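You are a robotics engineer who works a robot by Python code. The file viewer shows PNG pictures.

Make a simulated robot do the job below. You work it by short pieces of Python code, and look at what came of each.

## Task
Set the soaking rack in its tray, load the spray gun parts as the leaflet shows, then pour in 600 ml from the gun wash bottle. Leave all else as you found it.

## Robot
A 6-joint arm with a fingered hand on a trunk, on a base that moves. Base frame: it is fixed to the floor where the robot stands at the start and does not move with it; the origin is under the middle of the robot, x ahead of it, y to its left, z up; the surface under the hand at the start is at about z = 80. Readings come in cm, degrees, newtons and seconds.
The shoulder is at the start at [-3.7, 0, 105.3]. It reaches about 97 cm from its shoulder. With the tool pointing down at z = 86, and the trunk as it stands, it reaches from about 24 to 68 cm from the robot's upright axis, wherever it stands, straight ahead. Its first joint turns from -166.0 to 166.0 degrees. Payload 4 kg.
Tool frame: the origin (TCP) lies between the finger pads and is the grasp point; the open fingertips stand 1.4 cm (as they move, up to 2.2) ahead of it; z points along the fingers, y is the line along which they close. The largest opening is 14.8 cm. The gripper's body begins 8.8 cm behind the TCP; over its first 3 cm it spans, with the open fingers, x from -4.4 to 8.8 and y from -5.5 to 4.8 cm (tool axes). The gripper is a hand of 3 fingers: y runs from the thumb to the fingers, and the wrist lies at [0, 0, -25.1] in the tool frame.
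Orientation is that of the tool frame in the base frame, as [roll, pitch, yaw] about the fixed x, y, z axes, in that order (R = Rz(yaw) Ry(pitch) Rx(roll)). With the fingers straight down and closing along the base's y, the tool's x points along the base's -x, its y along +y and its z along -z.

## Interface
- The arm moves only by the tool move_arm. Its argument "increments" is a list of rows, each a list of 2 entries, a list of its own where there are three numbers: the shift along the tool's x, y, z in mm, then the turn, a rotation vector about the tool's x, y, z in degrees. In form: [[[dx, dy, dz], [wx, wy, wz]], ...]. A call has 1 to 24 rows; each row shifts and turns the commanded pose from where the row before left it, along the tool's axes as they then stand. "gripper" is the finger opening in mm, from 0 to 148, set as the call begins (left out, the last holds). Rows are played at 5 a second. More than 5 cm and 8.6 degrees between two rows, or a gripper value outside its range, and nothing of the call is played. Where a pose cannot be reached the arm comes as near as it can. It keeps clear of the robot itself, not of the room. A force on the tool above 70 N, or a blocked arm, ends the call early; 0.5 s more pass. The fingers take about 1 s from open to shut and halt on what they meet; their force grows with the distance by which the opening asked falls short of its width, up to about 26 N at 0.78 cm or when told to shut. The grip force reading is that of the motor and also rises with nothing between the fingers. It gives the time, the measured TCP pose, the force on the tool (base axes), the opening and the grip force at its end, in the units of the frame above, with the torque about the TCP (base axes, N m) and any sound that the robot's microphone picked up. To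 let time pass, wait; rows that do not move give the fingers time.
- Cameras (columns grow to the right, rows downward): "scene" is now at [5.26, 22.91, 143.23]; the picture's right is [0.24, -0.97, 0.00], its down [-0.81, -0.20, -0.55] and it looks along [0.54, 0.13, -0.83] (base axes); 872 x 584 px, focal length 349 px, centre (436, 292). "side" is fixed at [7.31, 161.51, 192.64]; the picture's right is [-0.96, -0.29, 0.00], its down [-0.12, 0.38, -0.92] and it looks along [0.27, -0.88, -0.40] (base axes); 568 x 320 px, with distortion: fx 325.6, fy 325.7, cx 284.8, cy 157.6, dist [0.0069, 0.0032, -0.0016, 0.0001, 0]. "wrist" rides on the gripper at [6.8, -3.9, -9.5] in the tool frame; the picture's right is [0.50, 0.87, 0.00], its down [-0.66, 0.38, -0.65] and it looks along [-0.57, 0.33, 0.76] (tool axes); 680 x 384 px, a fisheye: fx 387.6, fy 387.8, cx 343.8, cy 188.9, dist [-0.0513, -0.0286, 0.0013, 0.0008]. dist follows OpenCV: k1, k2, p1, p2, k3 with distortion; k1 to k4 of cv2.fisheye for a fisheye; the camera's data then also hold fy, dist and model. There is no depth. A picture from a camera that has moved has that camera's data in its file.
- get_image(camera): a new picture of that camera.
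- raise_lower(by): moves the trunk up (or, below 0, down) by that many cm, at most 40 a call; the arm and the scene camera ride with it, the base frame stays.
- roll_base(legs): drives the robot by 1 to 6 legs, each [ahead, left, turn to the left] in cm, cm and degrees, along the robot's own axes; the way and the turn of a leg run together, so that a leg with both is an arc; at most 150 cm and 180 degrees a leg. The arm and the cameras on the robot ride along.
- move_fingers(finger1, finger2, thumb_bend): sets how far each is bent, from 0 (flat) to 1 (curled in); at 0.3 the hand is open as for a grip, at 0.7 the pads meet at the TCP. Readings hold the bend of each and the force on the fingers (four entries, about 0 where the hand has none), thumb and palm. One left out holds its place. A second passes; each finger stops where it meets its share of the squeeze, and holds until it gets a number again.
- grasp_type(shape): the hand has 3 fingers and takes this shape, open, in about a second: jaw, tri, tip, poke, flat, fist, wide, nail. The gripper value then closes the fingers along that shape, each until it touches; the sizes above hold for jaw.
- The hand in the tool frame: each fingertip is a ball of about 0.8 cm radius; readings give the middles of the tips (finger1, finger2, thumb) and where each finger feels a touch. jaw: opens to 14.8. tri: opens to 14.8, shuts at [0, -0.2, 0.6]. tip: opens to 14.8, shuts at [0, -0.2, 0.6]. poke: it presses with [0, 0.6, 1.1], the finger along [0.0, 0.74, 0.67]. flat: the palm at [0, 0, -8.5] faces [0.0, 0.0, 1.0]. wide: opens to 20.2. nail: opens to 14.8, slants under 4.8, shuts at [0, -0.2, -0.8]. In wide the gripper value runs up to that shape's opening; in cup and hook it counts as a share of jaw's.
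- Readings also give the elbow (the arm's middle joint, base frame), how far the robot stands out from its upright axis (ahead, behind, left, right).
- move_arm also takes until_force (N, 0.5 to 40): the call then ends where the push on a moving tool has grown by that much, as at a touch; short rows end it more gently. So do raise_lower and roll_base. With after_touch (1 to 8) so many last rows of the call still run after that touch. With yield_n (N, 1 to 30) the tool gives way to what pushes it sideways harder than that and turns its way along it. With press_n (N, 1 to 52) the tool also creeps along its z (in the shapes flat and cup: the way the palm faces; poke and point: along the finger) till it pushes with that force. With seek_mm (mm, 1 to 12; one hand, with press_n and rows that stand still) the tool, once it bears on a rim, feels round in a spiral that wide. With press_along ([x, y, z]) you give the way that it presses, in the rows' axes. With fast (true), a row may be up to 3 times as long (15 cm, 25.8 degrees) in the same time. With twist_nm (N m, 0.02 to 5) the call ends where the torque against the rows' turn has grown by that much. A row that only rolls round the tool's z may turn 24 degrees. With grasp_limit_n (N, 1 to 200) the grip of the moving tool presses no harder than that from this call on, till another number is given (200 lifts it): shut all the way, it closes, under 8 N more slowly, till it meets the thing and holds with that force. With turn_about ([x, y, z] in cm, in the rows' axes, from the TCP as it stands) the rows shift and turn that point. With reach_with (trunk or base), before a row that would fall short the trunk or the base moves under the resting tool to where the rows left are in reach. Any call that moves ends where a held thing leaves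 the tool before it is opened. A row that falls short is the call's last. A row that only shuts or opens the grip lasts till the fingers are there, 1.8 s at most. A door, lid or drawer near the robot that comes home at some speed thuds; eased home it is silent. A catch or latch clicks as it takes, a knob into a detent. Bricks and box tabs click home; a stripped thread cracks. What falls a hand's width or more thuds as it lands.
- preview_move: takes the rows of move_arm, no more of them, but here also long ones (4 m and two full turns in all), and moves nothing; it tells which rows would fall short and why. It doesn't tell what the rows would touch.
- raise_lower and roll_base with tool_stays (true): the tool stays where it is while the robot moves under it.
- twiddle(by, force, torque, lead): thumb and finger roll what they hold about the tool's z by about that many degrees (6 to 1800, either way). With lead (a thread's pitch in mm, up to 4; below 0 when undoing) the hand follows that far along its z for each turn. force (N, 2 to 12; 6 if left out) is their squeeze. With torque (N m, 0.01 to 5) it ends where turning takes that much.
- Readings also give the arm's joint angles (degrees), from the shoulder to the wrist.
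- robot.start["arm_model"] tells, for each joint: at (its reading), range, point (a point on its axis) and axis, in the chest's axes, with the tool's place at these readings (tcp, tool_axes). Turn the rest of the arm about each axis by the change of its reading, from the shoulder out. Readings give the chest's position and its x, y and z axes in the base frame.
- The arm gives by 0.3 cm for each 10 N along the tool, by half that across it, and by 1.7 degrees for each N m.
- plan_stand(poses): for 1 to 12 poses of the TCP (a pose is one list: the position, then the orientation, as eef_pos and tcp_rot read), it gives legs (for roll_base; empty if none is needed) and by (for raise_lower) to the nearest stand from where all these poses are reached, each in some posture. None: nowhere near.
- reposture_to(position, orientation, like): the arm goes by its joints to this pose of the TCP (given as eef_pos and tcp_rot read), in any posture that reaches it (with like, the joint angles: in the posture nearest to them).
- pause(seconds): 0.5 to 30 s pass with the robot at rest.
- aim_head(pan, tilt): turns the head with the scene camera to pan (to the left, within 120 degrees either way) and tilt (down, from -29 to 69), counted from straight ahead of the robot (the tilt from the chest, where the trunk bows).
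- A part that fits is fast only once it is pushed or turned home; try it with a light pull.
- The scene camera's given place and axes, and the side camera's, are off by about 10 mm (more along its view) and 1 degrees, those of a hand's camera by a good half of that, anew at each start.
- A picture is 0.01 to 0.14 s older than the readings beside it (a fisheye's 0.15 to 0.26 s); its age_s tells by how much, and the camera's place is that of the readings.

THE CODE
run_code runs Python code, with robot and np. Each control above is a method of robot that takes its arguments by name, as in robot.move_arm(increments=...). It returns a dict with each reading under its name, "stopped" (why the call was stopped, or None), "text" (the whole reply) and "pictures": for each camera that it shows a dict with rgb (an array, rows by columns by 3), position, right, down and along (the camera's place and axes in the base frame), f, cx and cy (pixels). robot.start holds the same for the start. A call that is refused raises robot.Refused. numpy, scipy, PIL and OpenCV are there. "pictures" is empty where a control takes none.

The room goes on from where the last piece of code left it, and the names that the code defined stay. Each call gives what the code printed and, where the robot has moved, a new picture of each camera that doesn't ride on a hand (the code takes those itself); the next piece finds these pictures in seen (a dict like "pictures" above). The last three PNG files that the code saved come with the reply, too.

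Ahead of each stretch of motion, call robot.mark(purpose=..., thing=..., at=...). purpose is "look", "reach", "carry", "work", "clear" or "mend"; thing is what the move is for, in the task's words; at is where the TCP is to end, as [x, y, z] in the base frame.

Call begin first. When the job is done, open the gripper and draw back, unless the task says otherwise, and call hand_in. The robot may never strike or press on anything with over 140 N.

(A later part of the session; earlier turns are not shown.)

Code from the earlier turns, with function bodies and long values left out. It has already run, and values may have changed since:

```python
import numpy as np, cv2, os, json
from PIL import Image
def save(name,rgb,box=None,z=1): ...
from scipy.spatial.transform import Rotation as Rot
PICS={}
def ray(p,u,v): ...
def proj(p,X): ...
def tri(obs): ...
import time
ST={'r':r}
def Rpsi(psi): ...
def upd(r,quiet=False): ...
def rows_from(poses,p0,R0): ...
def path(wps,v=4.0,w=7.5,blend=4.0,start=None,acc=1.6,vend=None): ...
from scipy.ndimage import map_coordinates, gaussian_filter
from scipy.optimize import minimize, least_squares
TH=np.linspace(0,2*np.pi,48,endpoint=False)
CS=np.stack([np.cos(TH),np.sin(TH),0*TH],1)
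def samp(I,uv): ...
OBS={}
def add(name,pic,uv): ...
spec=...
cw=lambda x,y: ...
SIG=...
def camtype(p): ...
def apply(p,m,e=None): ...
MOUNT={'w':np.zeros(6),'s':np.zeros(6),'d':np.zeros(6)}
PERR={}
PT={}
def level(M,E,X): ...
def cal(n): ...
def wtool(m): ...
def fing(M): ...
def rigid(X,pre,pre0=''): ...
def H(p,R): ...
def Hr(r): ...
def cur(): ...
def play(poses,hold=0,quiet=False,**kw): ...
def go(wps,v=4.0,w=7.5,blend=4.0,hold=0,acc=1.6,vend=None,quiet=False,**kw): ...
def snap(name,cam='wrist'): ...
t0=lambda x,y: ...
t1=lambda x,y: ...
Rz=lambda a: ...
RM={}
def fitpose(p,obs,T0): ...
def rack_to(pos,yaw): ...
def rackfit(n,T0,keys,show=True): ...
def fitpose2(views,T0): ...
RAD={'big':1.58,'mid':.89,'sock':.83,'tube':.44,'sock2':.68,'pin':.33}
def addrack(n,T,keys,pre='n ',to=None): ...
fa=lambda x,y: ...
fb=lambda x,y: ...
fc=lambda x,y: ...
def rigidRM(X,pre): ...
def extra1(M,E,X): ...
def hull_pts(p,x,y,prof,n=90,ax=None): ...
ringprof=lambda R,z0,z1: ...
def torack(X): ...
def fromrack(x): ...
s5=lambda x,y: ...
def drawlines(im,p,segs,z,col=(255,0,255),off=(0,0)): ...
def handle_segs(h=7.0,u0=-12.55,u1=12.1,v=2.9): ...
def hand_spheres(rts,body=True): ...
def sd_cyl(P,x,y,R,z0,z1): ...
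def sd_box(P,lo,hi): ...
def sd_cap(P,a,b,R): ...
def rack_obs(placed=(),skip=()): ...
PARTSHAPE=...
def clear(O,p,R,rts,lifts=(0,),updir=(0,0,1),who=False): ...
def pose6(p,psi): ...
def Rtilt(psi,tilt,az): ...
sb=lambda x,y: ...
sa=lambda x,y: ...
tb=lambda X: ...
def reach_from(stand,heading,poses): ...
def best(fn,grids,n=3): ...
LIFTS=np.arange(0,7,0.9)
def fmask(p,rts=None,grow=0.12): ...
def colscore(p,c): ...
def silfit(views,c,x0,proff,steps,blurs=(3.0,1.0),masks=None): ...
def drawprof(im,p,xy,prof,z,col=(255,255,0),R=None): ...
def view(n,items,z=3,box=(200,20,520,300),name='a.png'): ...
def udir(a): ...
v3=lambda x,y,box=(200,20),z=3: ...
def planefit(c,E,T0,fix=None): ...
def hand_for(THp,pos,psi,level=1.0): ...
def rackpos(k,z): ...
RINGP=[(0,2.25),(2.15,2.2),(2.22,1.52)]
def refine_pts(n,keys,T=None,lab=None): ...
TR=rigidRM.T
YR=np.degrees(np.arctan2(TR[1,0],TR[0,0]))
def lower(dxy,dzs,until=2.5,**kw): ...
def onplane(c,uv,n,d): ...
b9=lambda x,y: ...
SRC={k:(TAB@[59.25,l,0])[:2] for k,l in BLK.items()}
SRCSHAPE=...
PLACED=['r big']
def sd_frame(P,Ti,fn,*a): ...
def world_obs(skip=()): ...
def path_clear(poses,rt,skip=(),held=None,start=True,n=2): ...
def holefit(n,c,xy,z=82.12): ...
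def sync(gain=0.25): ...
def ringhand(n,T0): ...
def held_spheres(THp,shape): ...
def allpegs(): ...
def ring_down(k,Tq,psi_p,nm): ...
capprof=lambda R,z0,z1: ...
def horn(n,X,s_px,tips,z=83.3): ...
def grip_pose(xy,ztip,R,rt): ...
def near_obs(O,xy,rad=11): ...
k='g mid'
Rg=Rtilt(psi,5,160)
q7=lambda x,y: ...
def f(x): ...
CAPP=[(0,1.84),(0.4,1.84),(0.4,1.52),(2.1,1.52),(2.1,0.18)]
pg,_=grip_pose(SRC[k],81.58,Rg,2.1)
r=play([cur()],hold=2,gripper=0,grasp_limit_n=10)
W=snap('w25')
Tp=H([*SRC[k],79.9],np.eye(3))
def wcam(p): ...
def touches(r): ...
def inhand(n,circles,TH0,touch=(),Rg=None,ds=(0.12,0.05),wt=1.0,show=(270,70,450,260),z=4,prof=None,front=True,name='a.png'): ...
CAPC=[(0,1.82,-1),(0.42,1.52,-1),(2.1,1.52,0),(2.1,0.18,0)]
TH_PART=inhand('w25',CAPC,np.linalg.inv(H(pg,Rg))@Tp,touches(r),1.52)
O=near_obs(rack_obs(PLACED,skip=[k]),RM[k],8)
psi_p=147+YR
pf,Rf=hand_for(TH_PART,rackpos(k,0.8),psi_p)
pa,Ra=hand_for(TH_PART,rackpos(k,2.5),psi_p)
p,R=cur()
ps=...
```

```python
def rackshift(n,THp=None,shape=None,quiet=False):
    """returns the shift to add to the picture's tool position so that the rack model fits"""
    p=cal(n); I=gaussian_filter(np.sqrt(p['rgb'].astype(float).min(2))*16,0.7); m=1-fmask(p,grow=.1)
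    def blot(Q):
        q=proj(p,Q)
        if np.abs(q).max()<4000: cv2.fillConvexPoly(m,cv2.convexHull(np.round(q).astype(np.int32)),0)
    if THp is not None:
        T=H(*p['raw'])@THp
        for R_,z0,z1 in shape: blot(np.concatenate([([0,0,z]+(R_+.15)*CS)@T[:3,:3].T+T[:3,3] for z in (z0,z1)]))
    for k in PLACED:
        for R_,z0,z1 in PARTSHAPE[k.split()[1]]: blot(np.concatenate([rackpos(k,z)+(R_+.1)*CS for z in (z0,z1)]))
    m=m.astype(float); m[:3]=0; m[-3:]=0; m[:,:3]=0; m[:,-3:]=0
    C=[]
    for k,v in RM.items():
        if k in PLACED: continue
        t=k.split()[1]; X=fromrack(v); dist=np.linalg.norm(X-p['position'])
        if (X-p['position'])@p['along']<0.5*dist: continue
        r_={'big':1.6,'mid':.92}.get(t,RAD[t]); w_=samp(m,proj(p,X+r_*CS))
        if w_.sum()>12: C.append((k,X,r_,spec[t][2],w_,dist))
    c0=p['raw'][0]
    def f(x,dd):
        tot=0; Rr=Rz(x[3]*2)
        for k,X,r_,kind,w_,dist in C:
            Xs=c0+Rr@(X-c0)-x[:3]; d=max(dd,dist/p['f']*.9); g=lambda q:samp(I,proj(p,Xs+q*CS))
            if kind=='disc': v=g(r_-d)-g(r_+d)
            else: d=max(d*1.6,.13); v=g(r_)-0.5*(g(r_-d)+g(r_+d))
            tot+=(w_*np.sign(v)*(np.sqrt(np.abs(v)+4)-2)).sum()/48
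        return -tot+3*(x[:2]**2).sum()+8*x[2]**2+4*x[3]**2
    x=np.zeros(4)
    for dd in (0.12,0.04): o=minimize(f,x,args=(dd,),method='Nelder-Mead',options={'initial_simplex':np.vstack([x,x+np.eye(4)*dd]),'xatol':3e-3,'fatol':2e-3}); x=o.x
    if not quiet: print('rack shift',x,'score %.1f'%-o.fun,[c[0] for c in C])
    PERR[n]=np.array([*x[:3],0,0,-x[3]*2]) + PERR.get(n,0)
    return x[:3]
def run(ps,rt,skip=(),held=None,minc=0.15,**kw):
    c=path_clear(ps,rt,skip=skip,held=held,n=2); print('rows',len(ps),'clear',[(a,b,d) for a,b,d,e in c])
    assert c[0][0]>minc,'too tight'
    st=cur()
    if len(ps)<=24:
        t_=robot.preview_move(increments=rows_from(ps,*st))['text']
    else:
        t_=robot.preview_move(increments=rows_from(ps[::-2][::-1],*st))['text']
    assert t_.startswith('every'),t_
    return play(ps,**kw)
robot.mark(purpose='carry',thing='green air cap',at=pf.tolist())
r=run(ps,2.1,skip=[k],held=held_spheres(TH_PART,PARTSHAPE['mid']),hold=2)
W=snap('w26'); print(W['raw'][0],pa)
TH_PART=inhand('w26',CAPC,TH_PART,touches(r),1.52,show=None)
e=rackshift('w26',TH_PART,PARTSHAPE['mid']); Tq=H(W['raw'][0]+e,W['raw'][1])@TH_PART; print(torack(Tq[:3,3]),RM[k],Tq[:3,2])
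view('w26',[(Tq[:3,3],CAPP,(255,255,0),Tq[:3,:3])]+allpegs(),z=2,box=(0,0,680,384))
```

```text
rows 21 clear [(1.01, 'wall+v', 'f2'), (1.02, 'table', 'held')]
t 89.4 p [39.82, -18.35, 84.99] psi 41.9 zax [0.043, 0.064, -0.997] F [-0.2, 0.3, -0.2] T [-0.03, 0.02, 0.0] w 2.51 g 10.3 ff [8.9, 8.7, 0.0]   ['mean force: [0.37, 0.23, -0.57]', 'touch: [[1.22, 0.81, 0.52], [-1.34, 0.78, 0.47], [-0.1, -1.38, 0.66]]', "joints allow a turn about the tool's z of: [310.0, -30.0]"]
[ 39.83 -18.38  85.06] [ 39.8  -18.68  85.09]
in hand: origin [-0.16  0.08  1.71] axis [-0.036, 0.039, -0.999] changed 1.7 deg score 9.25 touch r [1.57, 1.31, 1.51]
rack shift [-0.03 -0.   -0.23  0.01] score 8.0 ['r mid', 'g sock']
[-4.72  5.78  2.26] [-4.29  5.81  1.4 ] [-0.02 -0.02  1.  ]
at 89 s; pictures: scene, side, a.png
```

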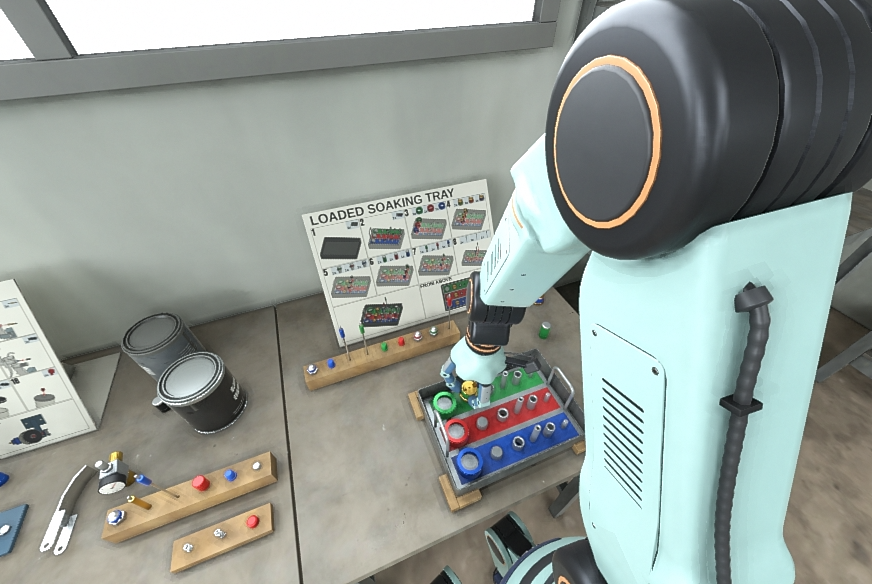

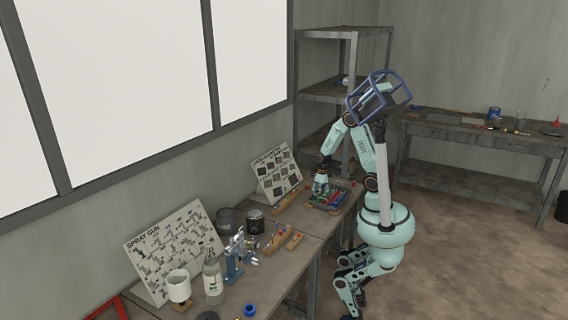

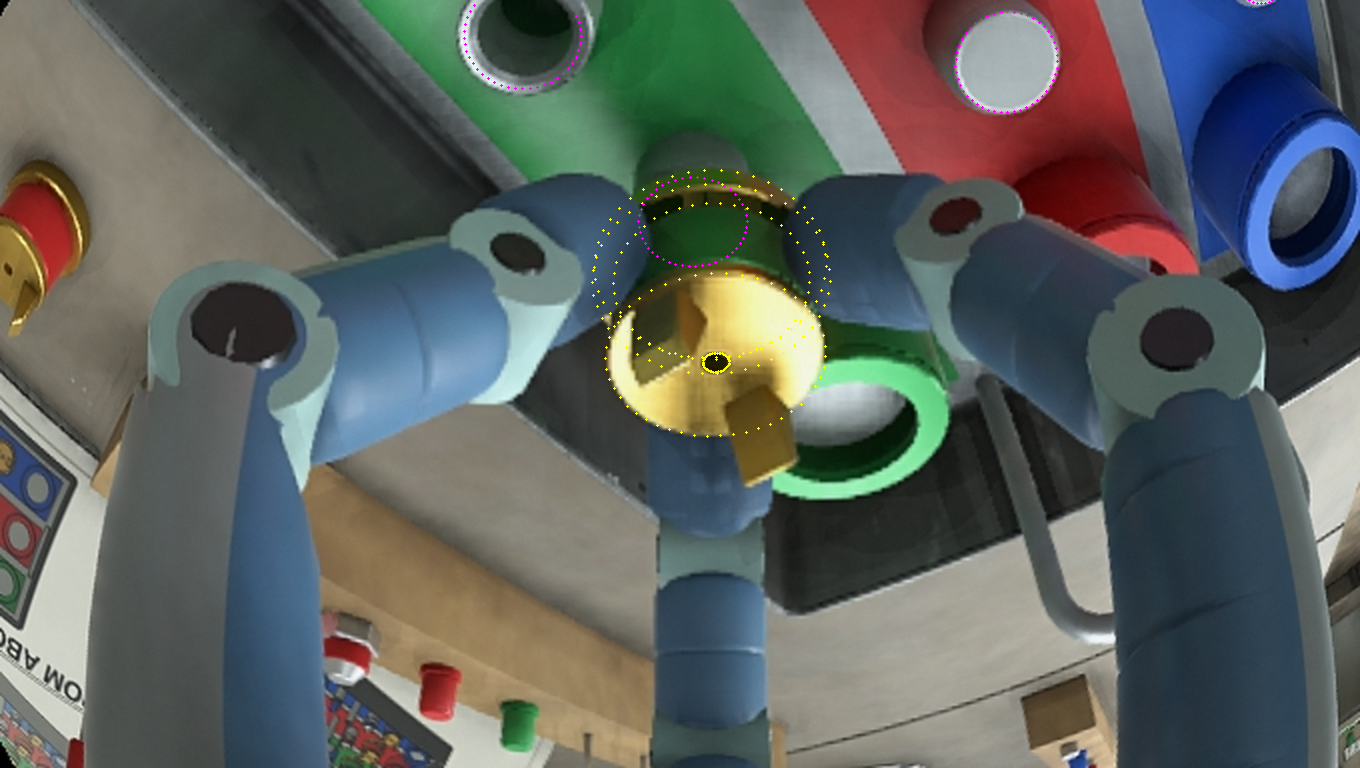

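```python
sync(); d=TR[:3,:3]@np.array([0.36,0.07,0]); h=2.35
r=lower(d,[h-x for x in (2.1,1.8,1.55,1.35,1.15,0.95,0.75,0.6)],until=2.5,hold=1)
W=snap('w27'); 
TH2=inhand('w27',CAPC,TH_PART,touches(r),1.52,show=None); e=rackshift('w27',TH2,PARTSHAPE['mid']); Tq=H(W['raw'][0]+e,W['raw'][1])@TH2; print(torack(Tq[:3,3]),RM[k],Tq[:3,2])
view('w27',[(Tq[:3,3],CAPP,(255,255,0),Tq[:3,:3])]+allpegs(),z=3,box=(200,0,560,260))
```

```text
t 91.5 p [39.85, -18.78, 83.23] psi 42.0 zax [0.045, 0.065, -0.997] F [0.2, -0.2, -0.3] T [-0.02, 0.01, 0.0] w 2.51 g 10.2 ff [9.0, 8.2, 0.0]   ['touch: [[1.24, 0.66, 0.63], [-1.32, 0.95, 0.49], [-0.07, -1.4, 0.57]]', "joints allow a turn about the tool's z of: [310.0, -30.0]"]
in hand: origin [-0.21  0.1   1.77] axis [-0.029, 0.043, -0.999] changed 0.4 deg score 9.65 touch r [1.57, 1.34, 1.56]
rack shift [ 0.09 -0.1  -0.09  0.08] score 16.1 ['r mid', 'b mid', 'g sock', 'g tube']
[-4.3   5.95  0.51] [-4.29  5.81  1.4 ] [-0.03 -0.02  1.  ]
at 92 s; pictures: scene, side, a.png
```

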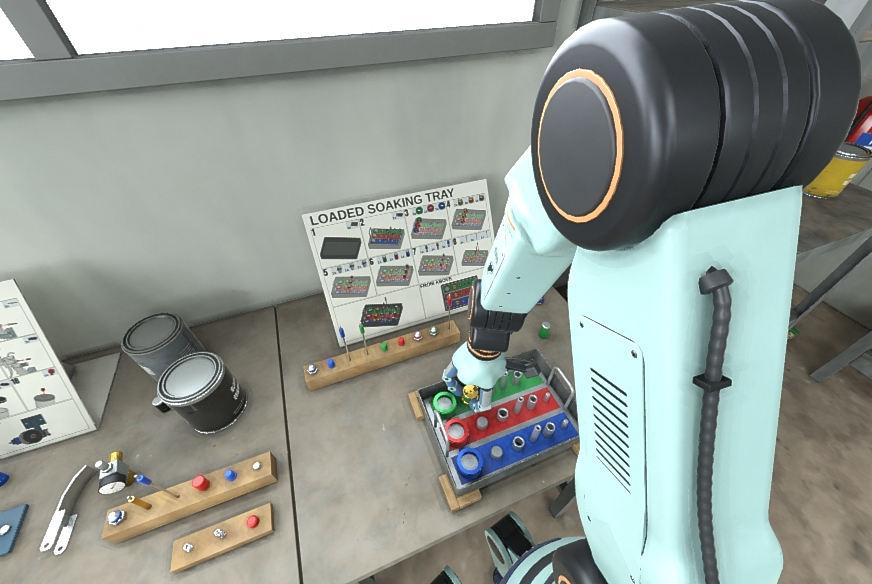

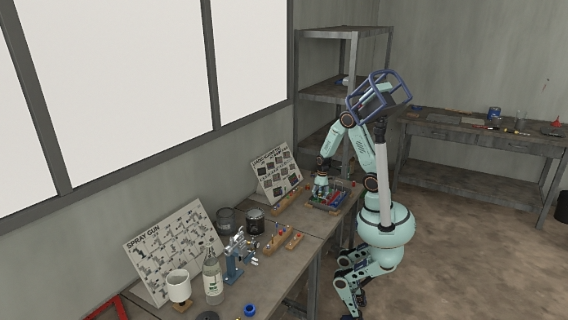

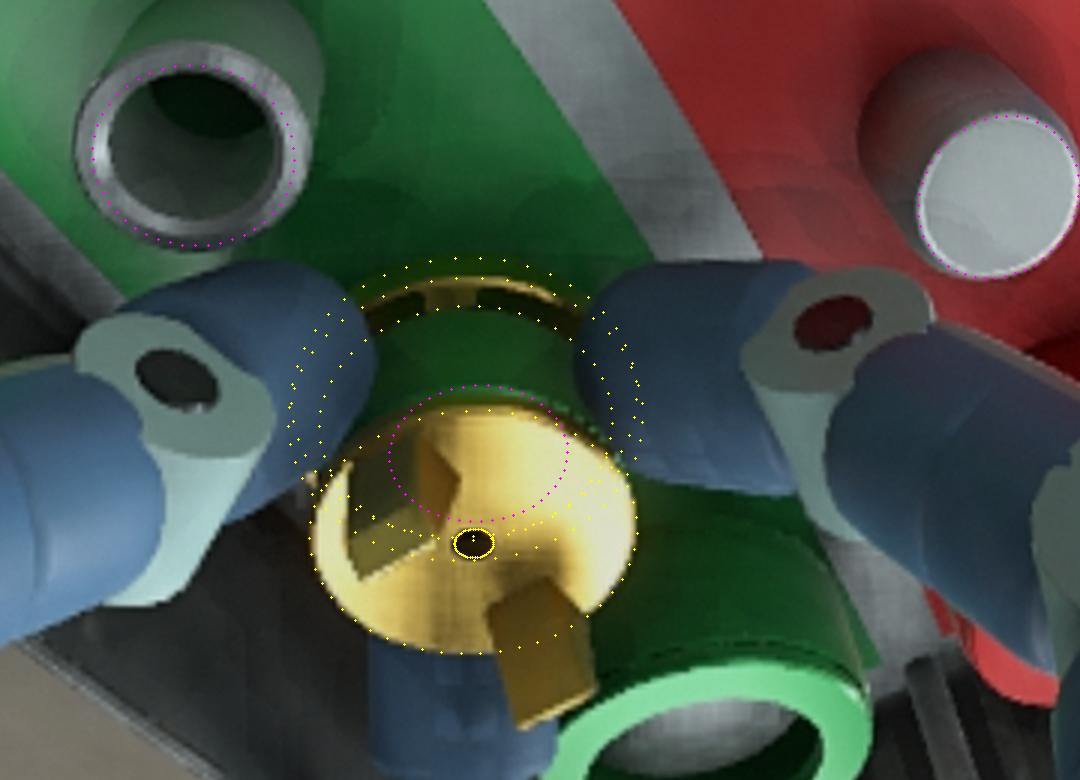

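```python
def release(k,thing,grip,rise=((0.05,),),up=4.0,nm=None,prof=None,box=(200,0,520,240)):
    p,R=cur(); robot.mark(purpose='clear',thing=thing,at=(p+[0,0,8]).tolist())
    r=play([(p,R),(p,R)]+[(p+[0,0,z],R) for z in (0.3,1.0,2.2,3.3,up)],hold=1,gripper=grip)
    if nm:
        W=snap(nm); view(nm,[(rackpos(k,0),prof,(255,0,255),np.eye(3))],box=box)
    return r
r=release(k,'green air cap',32,nm='w28',prof=CAPP)
PLACED.append(k)
k='b mid'; O=near_obs(rack_obs(PLACED,skip=[k]),RM[k],8); TH0=H([0,0,1.8],np.diag([1,-1,-1.]))
for zb in (0.6,0.8):
    print(zb,[(a,clear(O,*hand_for(TH0,[RM[k][0],RM[k][1],zb],a),2.35,LIFTS)) for a in (88,91,94,97,100,210,214,218,329,332,335,338,341)])
```

```text
t 93.7 p [39.82, -18.79, 87.34] psi 42.2 zax [0.045, 0.065, -0.997] F [-0.2, -0.4, -0.6] T [0.01, -0.01, 0.0] w 3.11 g 0.0 ff [0.1, 0.0, 0.1]   ["joints allow a turn about the tool's z of: [310.0, -30.0]"]
0.6 [(88, -0.07), (91, 0.05), (94, 0.15), (97, -0.01), (100, -0.17), (210, 0.01), (214, 0.15), (218, -0.07), (329, 0.11), (332, 0.22), (335, 0.28), (338, 0.17), (341, 0.07)]
0.8 [(88, 0.02), (91, 0.13), (94, 0.18), (97, 0.02), (100, -0.14), (210, 0.1), (214, 0.18), (218, -0.03), (329, 0.17), (332, 0.27), (335, 0.36), (338, 0.26), (341, 0.17)]
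at 94 s; pictures: scene, side, a.png
```

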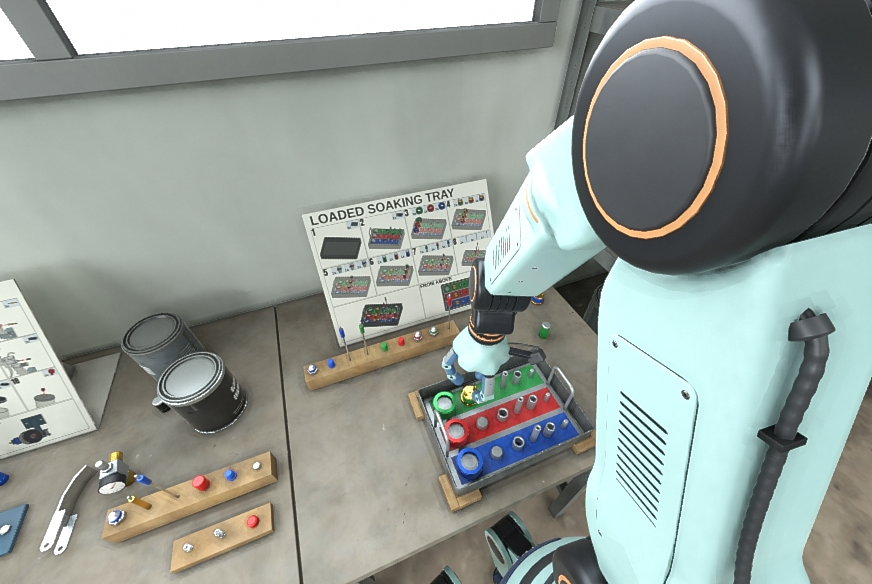

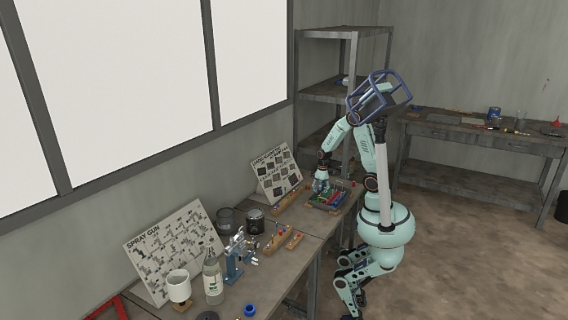

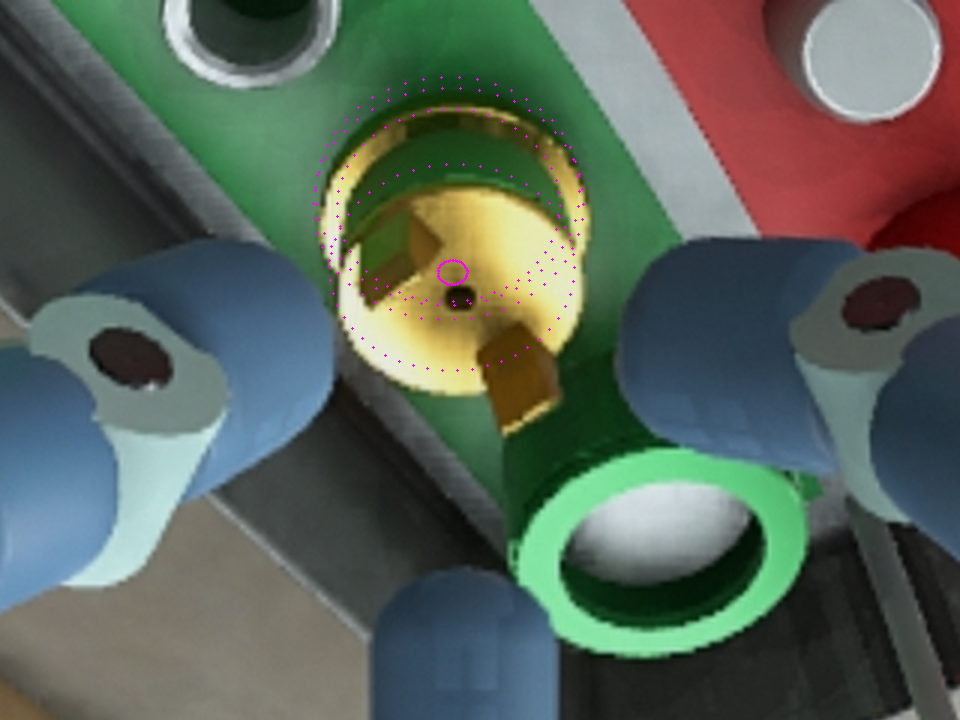

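```python
e=rackshift('w28'); 
view('w28',[(rackpos('g mid',0),CAPP,(255,0,255),np.eye(3)),(rackpos('g big',0),RINGP,(255,0,255),np.eye(3))]+allpegs(),box=(200,0,520,240))
P=snap('s28','scene'); Ts=rackfit('s28',TR,[c+' '+t for c in 'rb' for t in ('mid','sock','sock2')])
view('s28',[(Ts[:3,:3]@(RM['g mid']*[1,1,0])+Ts[:3,3],CAPP,(255,0,255),np.eye(3))],box=(435,365,505,435),z=10,name='b.png')
```

```text
rack shift [ 0.11 -0.2  -0.34 -0.05] score 4.9 ['r mid', 'g sock']
s28 [ 33.15 -21.23  80.97] [  -0.47   -0.17 -104.61] [0.0, -0.1, -0.1, -0.0, 0.1, 0.1, 0.0, 0.1, -0.0, 0.0, -0.0, -0.2]
at 94 s; pictures: a.png, b.png
```

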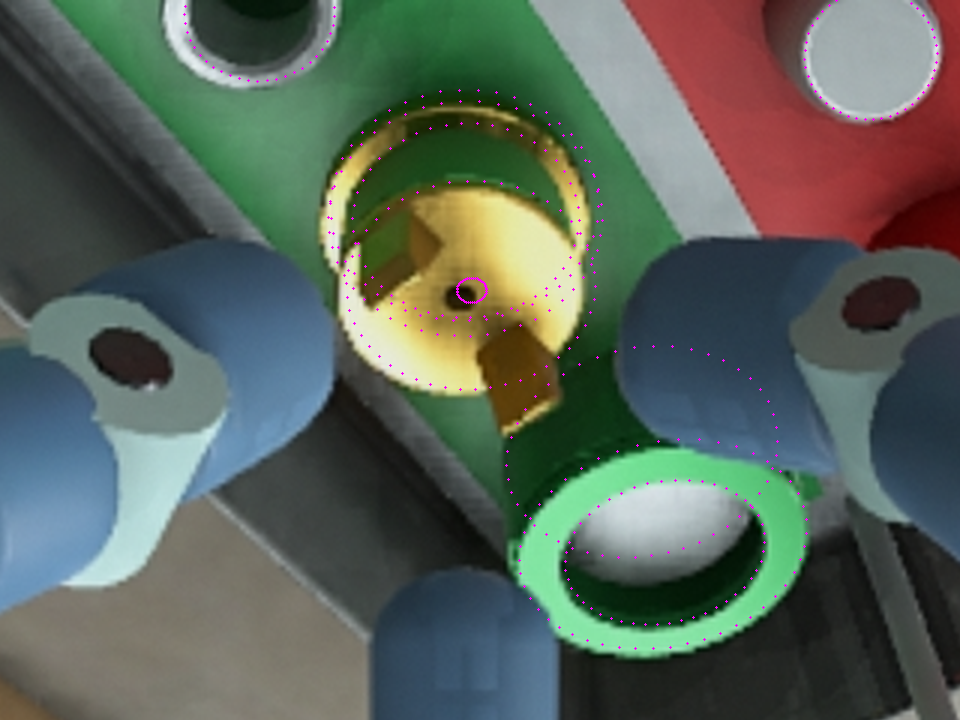

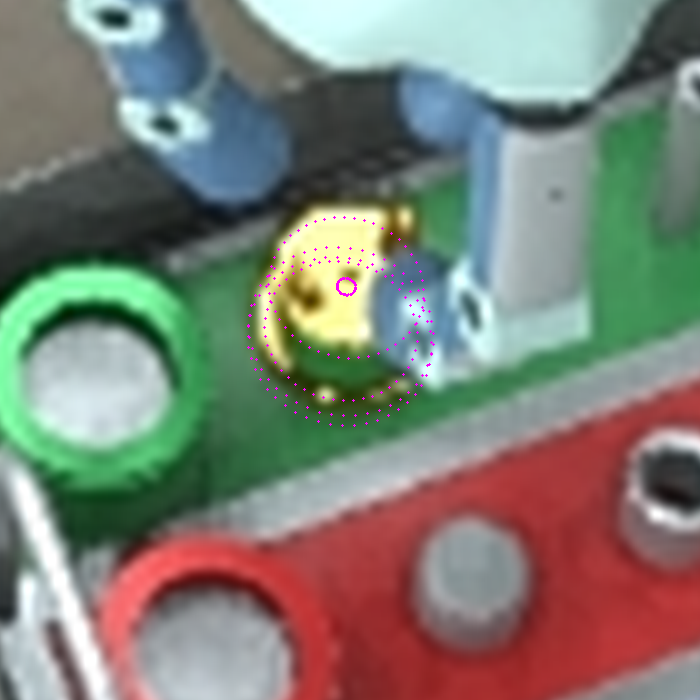

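```python
def tablefit(n,circles,xy,z0=79.9,rng=0.7):
    p=cal(n); I=gaussian_filter(np.sqrt(p['rgb'].astype(float))*16,(0.9,0.9,0)); m=1-fmask(p,grow=.15).astype(float); m[:3]=0
    def f(x,d=0.07):
        tot=0;wt=0
        for z_,r_,side in circles:
            C=np.array([x[0],x[1],z0+z_]); a=proj(p,C+max(r_-d,0)*CS); b=proj(p,C+(r_+d)*CS); w_=samp(m,a)*samp(m,b)*min(1,r_+.3)
            if side: v=C-p['position']; v[2]=0; w_=w_*((CS@v)*side>-0.05*np.linalg.norm(v))
            g=np.sqrt(sum((samp(I[...,i],a)-samp(I[...,i],b))**2 for i in range(3))); tot+=(w_*np.sqrt(g)).sum(); wt+=w_.sum()
        return -tot/max(wt,10)
    G=[(f((xy[0]+a,xy[1]+b)),a,b) for a in np.arange(-rng,rng+.01,.1) for b in np.arange(-rng,rng+.01,.1)]; _,a,b=min(G)
    x0=np.array([xy[0]+a,xy[1]+b]); o=minimize(f,x0,args=(0.05,),method='Nelder-Mead',options={'initial_simplex':[x0,x0+[.05,0],x0+[0,.05]],'xatol':2e-3})
    print('found at',o.x,'moved',o.x-np.array(xy[:2]),'score %.1f'%-o.fun); return o.x
def approach(k,thing,Rg,ztip,grip,above=4.0,zt=92.5,via=None,nm='w',minc=0.15):
    pg,_=grip_pose(SRC[k],ztip,Rg,2); p,R=cur()
    robot.mark(purpose='reach',thing=thing,at=pg.tolist())
    d=p-pg; d[2]=0; d/=np.linalg.norm(d)
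    ps=path([([p[0],p[1],max(zt,p[2]+1)],R)]+(via or [])+[([*(pg+d*0.7)[:2],max(zt,pg[2]+above+3)],Rg),(pg+[0,0,above],Rg)],vend=0.9,blend=4)
    r=run(ps,grip/20+0.8,minc=minc,hold=2,gripper=grip); W=snap(nm); print(W['raw'][0]-cur()[0],r['joint angles']); return W
k='b mid'; Rg=Rpsi(-23)
W=approach(k,'blue air cap',Rg,81.7,42,nm='w29')
SRC[k]=tablefit('w29',CAPC,SRC[k])
view('w29',[(np.array([*SRC[k],79.9]),CAPP,(255,0,255),np.eye(3))],z=4,box=(260,0,450,170))
```

```text
rows 15 clear [(1.96, 'src b mid 2', 'f2'), (2.69, 'wall+v', 'th')]
t 97.2 p [51.48, -51.1, 86.06] psi -23.2 zax [0.0, 0.002, -1.0] F [0.2, -0.3, -0.5] T [-0.05, -0.02, 0.01] w 4.13 g 0.1 ff [0.1, 0.0, 0.1]   ['mean force: [0.02, 0.26, -0.12]', "joints allow a turn about the tool's z of: [250.0, -80.0]"]
[-0.09  0.04 -0.1 ] [44.3, 41.1, 0.0, 75.3, 8.6, 56.7, -85.4]
found at [ 51.73 -50.51] moved [0.18 0.49] score 7.3
at 97 s; pictures: scene, side, a.png
```

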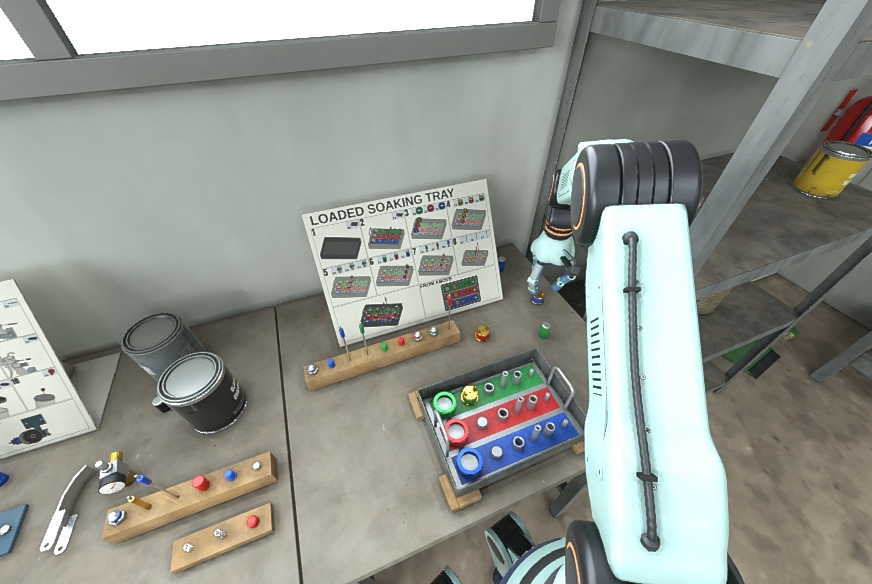

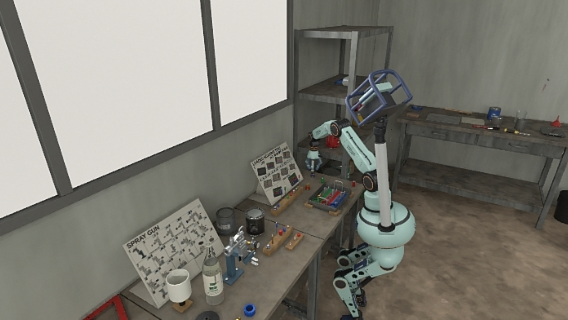

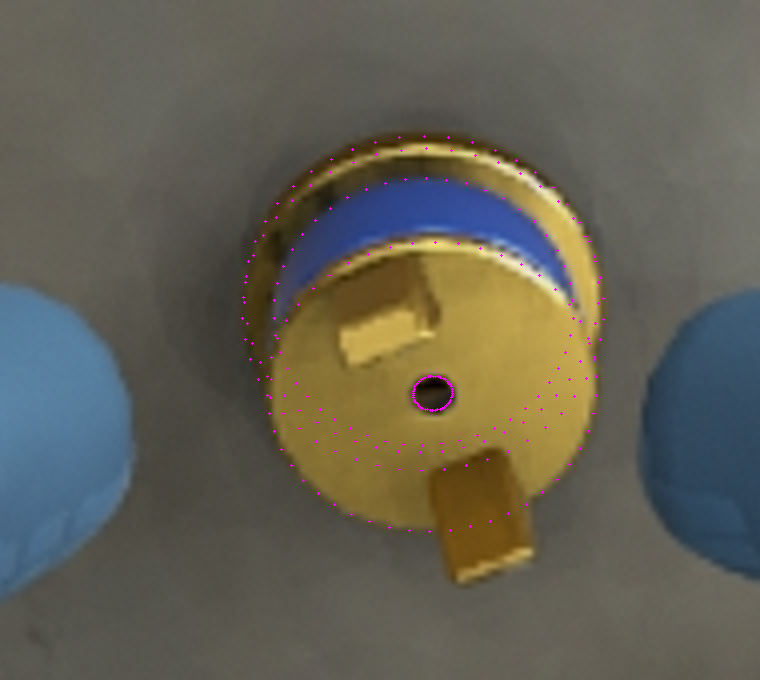

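```python
def grasp(k,Rg,ztip,circles,prof,z0=79.9,lim=10,nm='w',show=(270,70,450,260),z=3):
    sync(); pg,_=grip_pose(SRC[k],ztip,Rg,2); p,R=cur()
    r=go([(pg+[0,0,(p[2]-pg[2])*.6],Rg),(pg,Rg)],v=1.5,acc=0.8,vend=0.6,blend=0.5)
    r=play([cur()],hold=2,gripper=0,grasp_limit_n=lim); W=snap(nm)
    TH0=np.linalg.inv(H(pg,Rg))@H([*SRC[k],z0],np.eye(3)); print('expected',TH0[:3,3])
    return inhand(nm,circles,TH0,touches(r),1,show=show,z=z,prof=prof)
def check(k,nm,circles,prof,box=(120,0,600,260),z=2):
    global TH_PART
    W=snap(nm); t=k.split()[1]
    TH_PART=inhand(nm,circles,TH_PART,touches(ST['r']),1,show=None)
    e=rackshift(nm,TH_PART,PARTSHAPE_H[t]); Tq=H(W['raw'][0]+e,W['raw'][1])@TH_PART
    print('part at',torack(Tq[:3,3]),'target',RM[k],'axis',np.round(Tq[:3,2],3).tolist())
    view(nm,[(Tq[:3,3],prof,(255,255,0),Tq[:3,:3])]+allpegs(),z=z,box=box); return Tq
PARTSHAPE_H={'mid':PARTSHAPE['mid']}
TH_PART=grasp(k,Rg,81.72,CAPC,CAPP,nm='w30')
assert 2.2<ST['r']['width']<2.9
psi_p=335+YR-360
pf,Rf=hand_for(TH_PART,rackpos(k,0.7),psi_p); pa,Ra=hand_for(TH_PART,rackpos(k,2.4),psi_p)
robot.mark(purpose='carry',thing='blue air cap',at=pf.tolist())
HS=held_spheres(TH_PART,PARTSHAPE['mid']); p,R=cur()
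r=run(path([(p+[0,0,10],R),([45,-33,93],-70)],vend=2.0),2.1,skip=[k],held=HS)
r=upd(robot.roll_base(legs=[[-6.6,0,0]])); print(r['robot x, y, heading']); time.sleep(.3); sync()
r=run(path([([pa[0]+.3,pa[1]-.5,92.5],Ra),(pa,Ra)],vend=0.7),2.1,skip=[k],held=HS,hold=2)
Tq=check(k,'w31',CAPC,CAPP); print(r['joint angles'])
```

```text
t 98.5 p [51.63, -50.57, 82.28] psi -23.2 zax [-0.001, 0.001, -1.0] F [0.4, 0.4, -0.3] T [-0.01, -0.02, -0.05] w 4.13 g 0.1 ff [0.0, 0.0, 0.0]   ["joints allow a turn about the tool's z of: [250.0, -80.0]"]
t 100.1 p [51.63, -50.57, 82.27] psi -23.2 zax [0.0, 0.002, -1.0] F [0.8, 0.3, -0.4] T [0.04, 0.0, 0.01] w 2.54 g 6.9 ff [6.7, 5.9, 0.0]   ['mean force: [-0.2, -0.01, 0.14]', 'touch: [[1.1, 0.69, 0.58], [-1.32, 0.68, 0.47], [-0.03, -1.42, 0.66]]', "joints allow a turn about the tool's z of: [250.0, -80.0]"]
expected [0.   0.   2.32]
in hand: origin [-0.19  0.05  2.09] axis [0.003, 0.017, -1.0] changed 1.0 deg score 7.16 touch r [1.42, 1.28, 1.5]
rows 11 clear [(1.0, 'table', 'held'), (6.68, 'leaflet', 'held')]
t 102.7 p [44.97, -33.15, 93.02] psi -70.0 zax [0.002, 0.001, -1.0] F [-0.9, 0.0, -0.7] T [-0.03, 0.03, 0.0] w 2.45 g 10.3 ff [9.1, 8.4, 0.0]   ['touch: [[1.25, 0.74, 0.58], [-1.33, 0.73, 0.51], [0.02, -1.35, 0.62]]', "joints allow a turn about the tool's z of: [200.0, -140.0]"]
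t 104.0 p [38.26, -33.05, 93.04] psi -69.9 zax [0.001, 0.003, -1.0] F [0.3, 0.0, -0.5] T [0.01, 0.02, 0.0] w 2.45 g 9.9 ff [9.2, 8.1, 0.0]   ['touch: [[1.16, 0.74, 0.61], [-1.3, 0.72, 0.49], [-0.06, -1.43, 0.59]]']
[3.79, -9.3, -0.3]
rows 14 clear [(1.19, 'wall-v', 'th'), (1.22, 'part b big 0', 'th')]
t 107.4 p [28.82, -15.5, 85.22] psi -129.2 zax [0.008, -0.01, -1.0] F [0.0, 0.8, -1.3] T [-0.01, 0.01, -0.01] w 2.47 g 10.3 ff [9.4, 9.1, 0.0]   ['mean force: [0.32, -0.06, -0.27]', 'touch: [[1.14, 0.67, 0.68], [-1.31, 0.68, 0.53], [-0.04, -1.49, 0.61]]', "joints allow a turn about the tool's z of: [120.0, -220.0]"]
in hand: origin [-0.16 -0.06  2.11] axis [-0.032, 0.071, -0.997] changed 3.7 deg score 8.04 touch r [1.48, 1.26, 1.55]
rack shift [-0.    0.12 -0.17 -0.04] score 17.7 ['r mid', 'g sock', 'g tube', 'b tube', 'r sock2', 'b sock2', 'r pin', 'b pin']
part at [-4.44 -5.78  2.13] target [-4.29 -5.81  1.4 ] axis [-0.013, -0.066, 0.998]
[12.6, 3.6, 0.0, 143.7, 4.3, 22.2, 52.9]
at 107 s; pictures: scene, side, a.png
```

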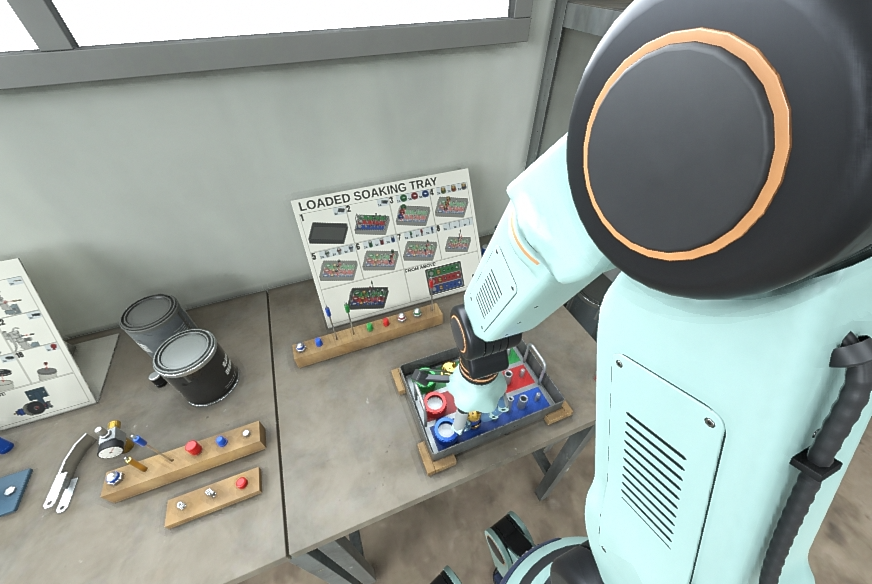

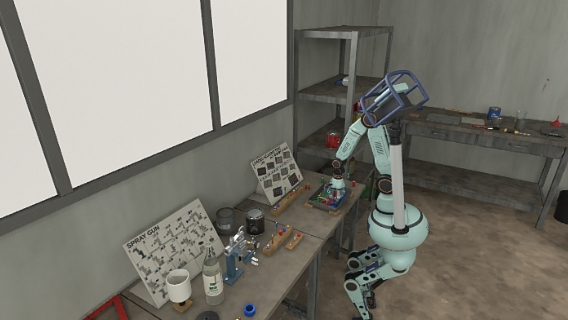

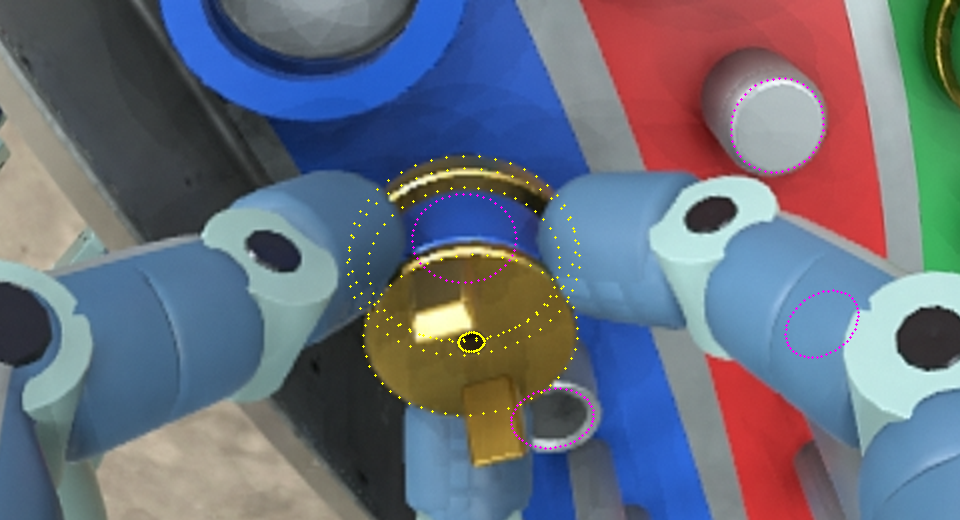

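```python
RAD.update({'big':1.6,'mid':.92})
def circ2(p,X,t):
    """centre of a rack feature; sockets by their bore edge and outer edge"""
    I=gaussian_filter(np.sqrt(p['rgb'].astype(float))*16,(0.7,0.7,0)); px=np.linalg.norm(X-p['position'])/p['f']
    def f(x,d):
        C=X+[x[0],x[1],0]; rr=EDGE[t]*(1+x[2]*.5)
        a=proj(p,C+(rr-d)*CS); b=proj(p,C+(rr+d)*CS); g=sum(samp(I[...,i],a)-samp(I[...,i],b) for i in range(3))/3*SGN[t]
        return -np.mean(np.sign(g)*(np.sqrt(np.abs(g)+4)-2))
    x=np.zeros(3)
    for d in (0.1,px): o=minimize(f,x,args=(d,),method='Nelder-Mead',options={'initial_simplex':np.vstack([x,x+np.eye(3)*d]),'xatol':2e-3,'fatol':1e-3}); x=o.x
    return proj(p,X+[x[0],x[1],0]),EDGE[t]*(1+x[2]*.5),-o.fun,x[:2]
EDGE={'big':1.6,'mid':.92,'sock':.72,'sock2':.57,'tube':.53,'pin':.33}; SGN={'big':1,'mid':1,'sock':-1,'sock2':-1,'tube':1,'pin':1}
def visible(n,placed):
    p=cal(n); m=1-fmask(p,grow=.1); out=[]
    for k,v in RM.items():
        if k in placed: continue
        X=fromrack(v); dist=np.linalg.norm(X-p['position'])
        if (X-p['position'])@p['along']<0.5*dist: continue
        q=proj(p,X+(EDGE[k.split()[1]]+.1)*CS)
        if q.min()>2 and q[:,0].max()<677 and q[:,1].max()<381 and samp(m.astype(float),q).mean()>0.9: out.append(k)
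    return out
for n,pl in [('w12',['r big']),('w18',['r big','g big']),('w22',['r big','g big','b big']),('w26',PLACED),('w27',PLACED),('w31',PLACED+['b mid'])]:
    for k_ in visible(n,pl):
        uv,rr,sc,dx=circ2(cal(n),fromrack(RM[k_]),k_.split()[1]); print(n,k_,round(rr,3),round(sc,1),dx)
        if sc>2.5 and np.abs(dx).max()<0.25: add('n '+k_,n,uv)
save('a.png',PICS['w31']['rgb'],z=2)
```

```text
w12 r sock 0.675 5.4 [-0.05  0.03]
w12 g tube 0.561 4.2 [ 0.01 -0.02]
w12 r tube 0.546 3.6 [ 0.02 -0.01]
w12 g sock2 0.522 4.4 [-0.02  0.01]
w12 r sock2 0.544 4.9 [0.   0.01]
w12 g pin 0.42 3.6 [ 0.11 -0.26]
w18 b big 1.608 3.6 [0.02 0.02]
w18 g mid 0.906 3.6 [-0.02  0.03]
w22 b mid 0.912 4.4 [-0.16  0.05]
w27 r mid 0.903 5.1 [-0.01 -0.01]
w27 g sock 0.674 4.5 [-0.07 -0.07]
w31 r mid 0.901 3.3 [-0.01 -0.01]
w31 g sock 0.669 5.0 [-0.04  0.07]
w31 g tube 0.561 4.0 [ 0.02 -0.02]
w31 b tube 0.55 3.3 [-0.01  0.01]
w31 b sock2 0.655 1.8 [-0.12  0.07]
w31 b pin 0.448 2.7 [0.1  0.28]
at 107 s; pictures: a.png
```

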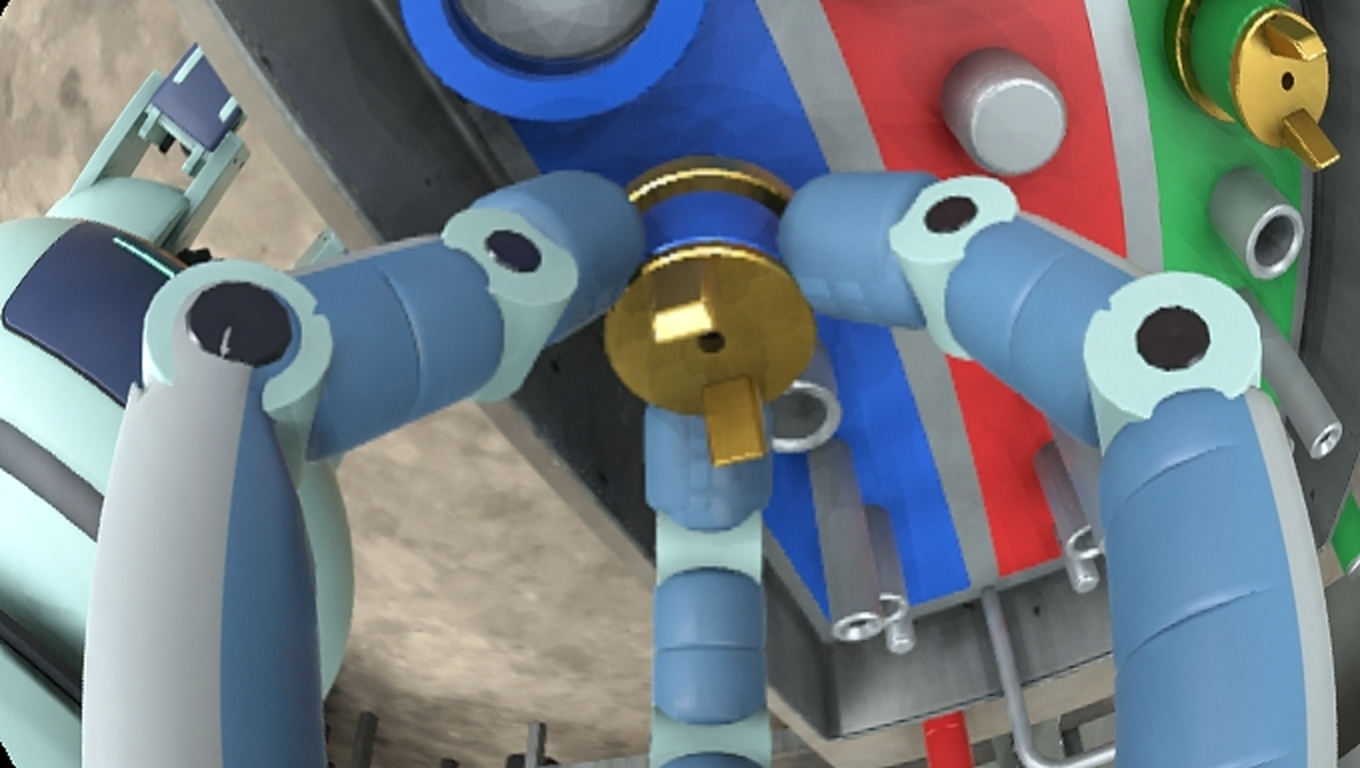

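```python
add('n b pin','w31',cw(901,642)); add('n r pin','w31',cw(1085,579)); SIG['n b pin']=SIG['n r pin']=0.7
add('n b pin','s9',b9(1033,790)) if False else None
for n in ['w26','w28']: PERR.pop(n,None)
def holepix(n,uv):
    I=PICS[n]['rgb'].astype(float).sum(2); x0,y0=int(uv[0]),int(uv[1]); w_=I[y0-12:y0+13,x0-12:x0+13]; th=(w_.min()+np.median(w_))/2
    n_,lab=cv2.connectedComponents((w_<th).astype(np.uint8)); m=lab==lab[12,12]; ys,xs=np.nonzero(m); return np.array([xs.mean()+x0-12,ys.mean()+y0-12])
HOLES=[(holepix('w25',(357,179)),(-0.05,-0.04,-0.18)),(holepix('w30',(356,172)),(-0.08,-0.04,0.27)),(holepix('w31',(355,171)),(-0.07,-0.08,0.27))]; print(HOLES)
def extra2(M,E,X):
    c=wtool(M['w']); res=[]
    for uv,P_ in HOLES:
        d=ray(c,*uv); v=np.array(P_)-c['position']; res+=list((v-(v@d)*d)/[0.08,0.08,0.15])
    return np.concatenate([level(M,E,X),fing(M),rigid(X,'m '),[(X['rack far left'][2]-80.5)/0.08,(X['n b big'][2]-82.11)/0.06],rigidRM(X,'n '),res])
import inspect
src_w=MOUNT['w'].copy()
def BA(names=None,extra=None,verbose=True,obs=None):
    obs=obs or OBS
    names=names or sorted({n for v in obs.values() for n in v})
    keys=[k for k,v in obs.items() if len([n for n in v if n in names])>=2]
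    X0=[PT[k] if k in PT else tri([(cal(n),*uv) for n,uv in obs[k].items() if n in names])[0] for k in keys]
    x0=np.concatenate([MOUNT['w'],MOUNT['s']]+[PERR.get(n,np.zeros(6)) for n in names]+X0)
    idx={n:[i for i,k in enumerate(keys) if n in obs[k]] for n in names}
    uv={n:np.array([obs[keys[i]][n] for i in idx[n]]) for n in names}
    sg={n:np.array([SIG.get(keys[i],0.35 if n[0]=='s' or n in('wrist0','w1','w8') else 0.8) for i in idx[n]])[:,None] for n in names}
    def un(x): return {'w':x[:6],'s':x[6:12]},{n:x[12+6*i:18+6*i] for i,n in enumerate(names)},x[12+6*len(names):].reshape(-1,3)
    def f(x,det=False):
        M,E,X=un(x); res=[M['w']/[.5,.5,1,.6,.6,.6],M['s']/[.8,.8,1.2,1,1,1]]; D={}
        for n in names:
            p=PICS[n]; t=camtype(p)
            res.append(E[n]/([.07]*3+[.15]*3 if t=='w' else [.06]*3+[.1]*3))
            if len(idx[n]):
                e=(proj(apply(p,M[t],E[n]),X[idx[n]])-uv[n]); D[n]=e
                e=e/sg[n]; res.append((e/(1+(e/3)**2)**.25).ravel())
        if extra: res.append(extra(M,E,dict(zip(keys,X))))
        return D if det else np.concatenate(res)
    o=least_squares(f,x0)
    M,E,X=un(o.x); MOUNT.update(M); PERR.update(E); PT.update(dict(zip(keys,X)))
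    C=np.linalg.inv(o.jac.T@o.jac); sd=np.sqrt(np.diag(C))
    print('cost',o.cost,'n',len(o.fun)-len(o.x)); print('w',M['w'],sd[:6],wtool(M['w'])['position']); print('s',M['s'],sd[6:12])
    D=f(o.x,True)
    for n in D: print(n,'err',E[n],'rms %.2f'%np.sqrt((D[n]**2).mean()),len(D[n]))
print(wtool(MOUNT['w'])['position'])
BA(extra=extra2); rigidRM(PT,'n '); TR=rigidRM.T; TRi=np.linalg.inv(TR); YR=np.degrees(np.arctan2(TR[1,0],TR[0,0])); print(TR[:3,3],YR)
print({k[2:]:np.round(torack(v)-RM[k[2:]],2).tolist() for k,v in PT.items() if k.startswith('n ')})
```

```text
[(array([356.41, 178.9 ]), (-0.05, -0.04, -0.18)), (array([354.64, 170.38]), (-0.08, -0.04, 0.27)), (array([355.52, 170.6 ]), (-0.07, -0.08, 0.27))]
[ 5.56 -3.53 -8.54]
cost 60.33611914933896 n 324
w [-0.31  0.21  1.5  -0.51 -0.32 -0.03] [0.04 0.05 0.06 0.13 0.14 0.11] [ 5.61 -3.6  -8.35]
s [ 0.31 -0.01 -0.54  0.25 -0.04  0.29] [0.2  0.24 0.13 0.19 0.16 0.12]
s9 err [ 0.    0.    0.01  0.01 -0.01 -0.  ] rms 0.11 14
scene0 err [-0.   -0.01 -0.01 -0.02 -0.01  0.02] rms 0.33 32
scene1 err [-0.    0.    0.01  0.02 -0.   -0.01] rms 0.22 51
w1 err [-0.03  0.    0.    0.02  0.05  0.09] rms 0.35 22
w12 err [ 0.    0.03  0.09 -0.07 -0.02  0.  ] rms 0.27 7
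w18 err [-0.05  0.04  0.09  0.01  0.07  0.06] rms 0.26 4
w2 err [-0.04  0.02 -0.05 -0.04  0.05  0.01] rms 0.48 10
w22 err [ 0.04  0.02 -0.    0.01 -0.01  0.01] rms 0.13 1
w27 err [ 0.07 -0.01  0.01 -0.02 -0.02  0.06] rms 0.24 2
w3 err [ 0.08  0.    0.09  0.05  0.02 -0.03] rms 0.32 6
w31 err [-0.09  0.03 -0.04 -0.01  0.01 -0.08] rms 0.25 5
w8 err [ 0.01 -0.11 -0.04 -0.11 -0.01 -0.02] rms 0.19 10
wrist0 err [ 0.   -0.03 -0.02  0.01  0.03 -0.13] rms 0.24 30
[ 33.16 -21.32  80.81] -104.41996100476779
{'r sock2': [-0.01, -0.01, -0.0], 'r tube': [-0.04, -0.0, -0.0], 'g tube': [-0.01, 0.01, 0.01], 'g sock': [0.01, -0.01, -0.02], 'g mid': [-0.0, -0.01, 0.0], 'g big': [0.01, 0.0, 0.0], 'g sock2': [-0.0, -0.0, -0.0], 'r mid': [-0.0, 0.01, 0.01], 'r sock': [-0.0, -0.02, -0.02], 'b mid': [0.0, 0.01, -0.0], 'b sock': [0.0, -0.01, -0.0], 'b sock2': [0.01, -0.0, 0.0], 'b tube': [-0.01, -0.01, 0.0], 'b big': [0.03, 0.01, 0.02], 'r pin': [0.02, 0.02, -0.0]}
at 107 s; pictures: none, as the robot has not moved
```

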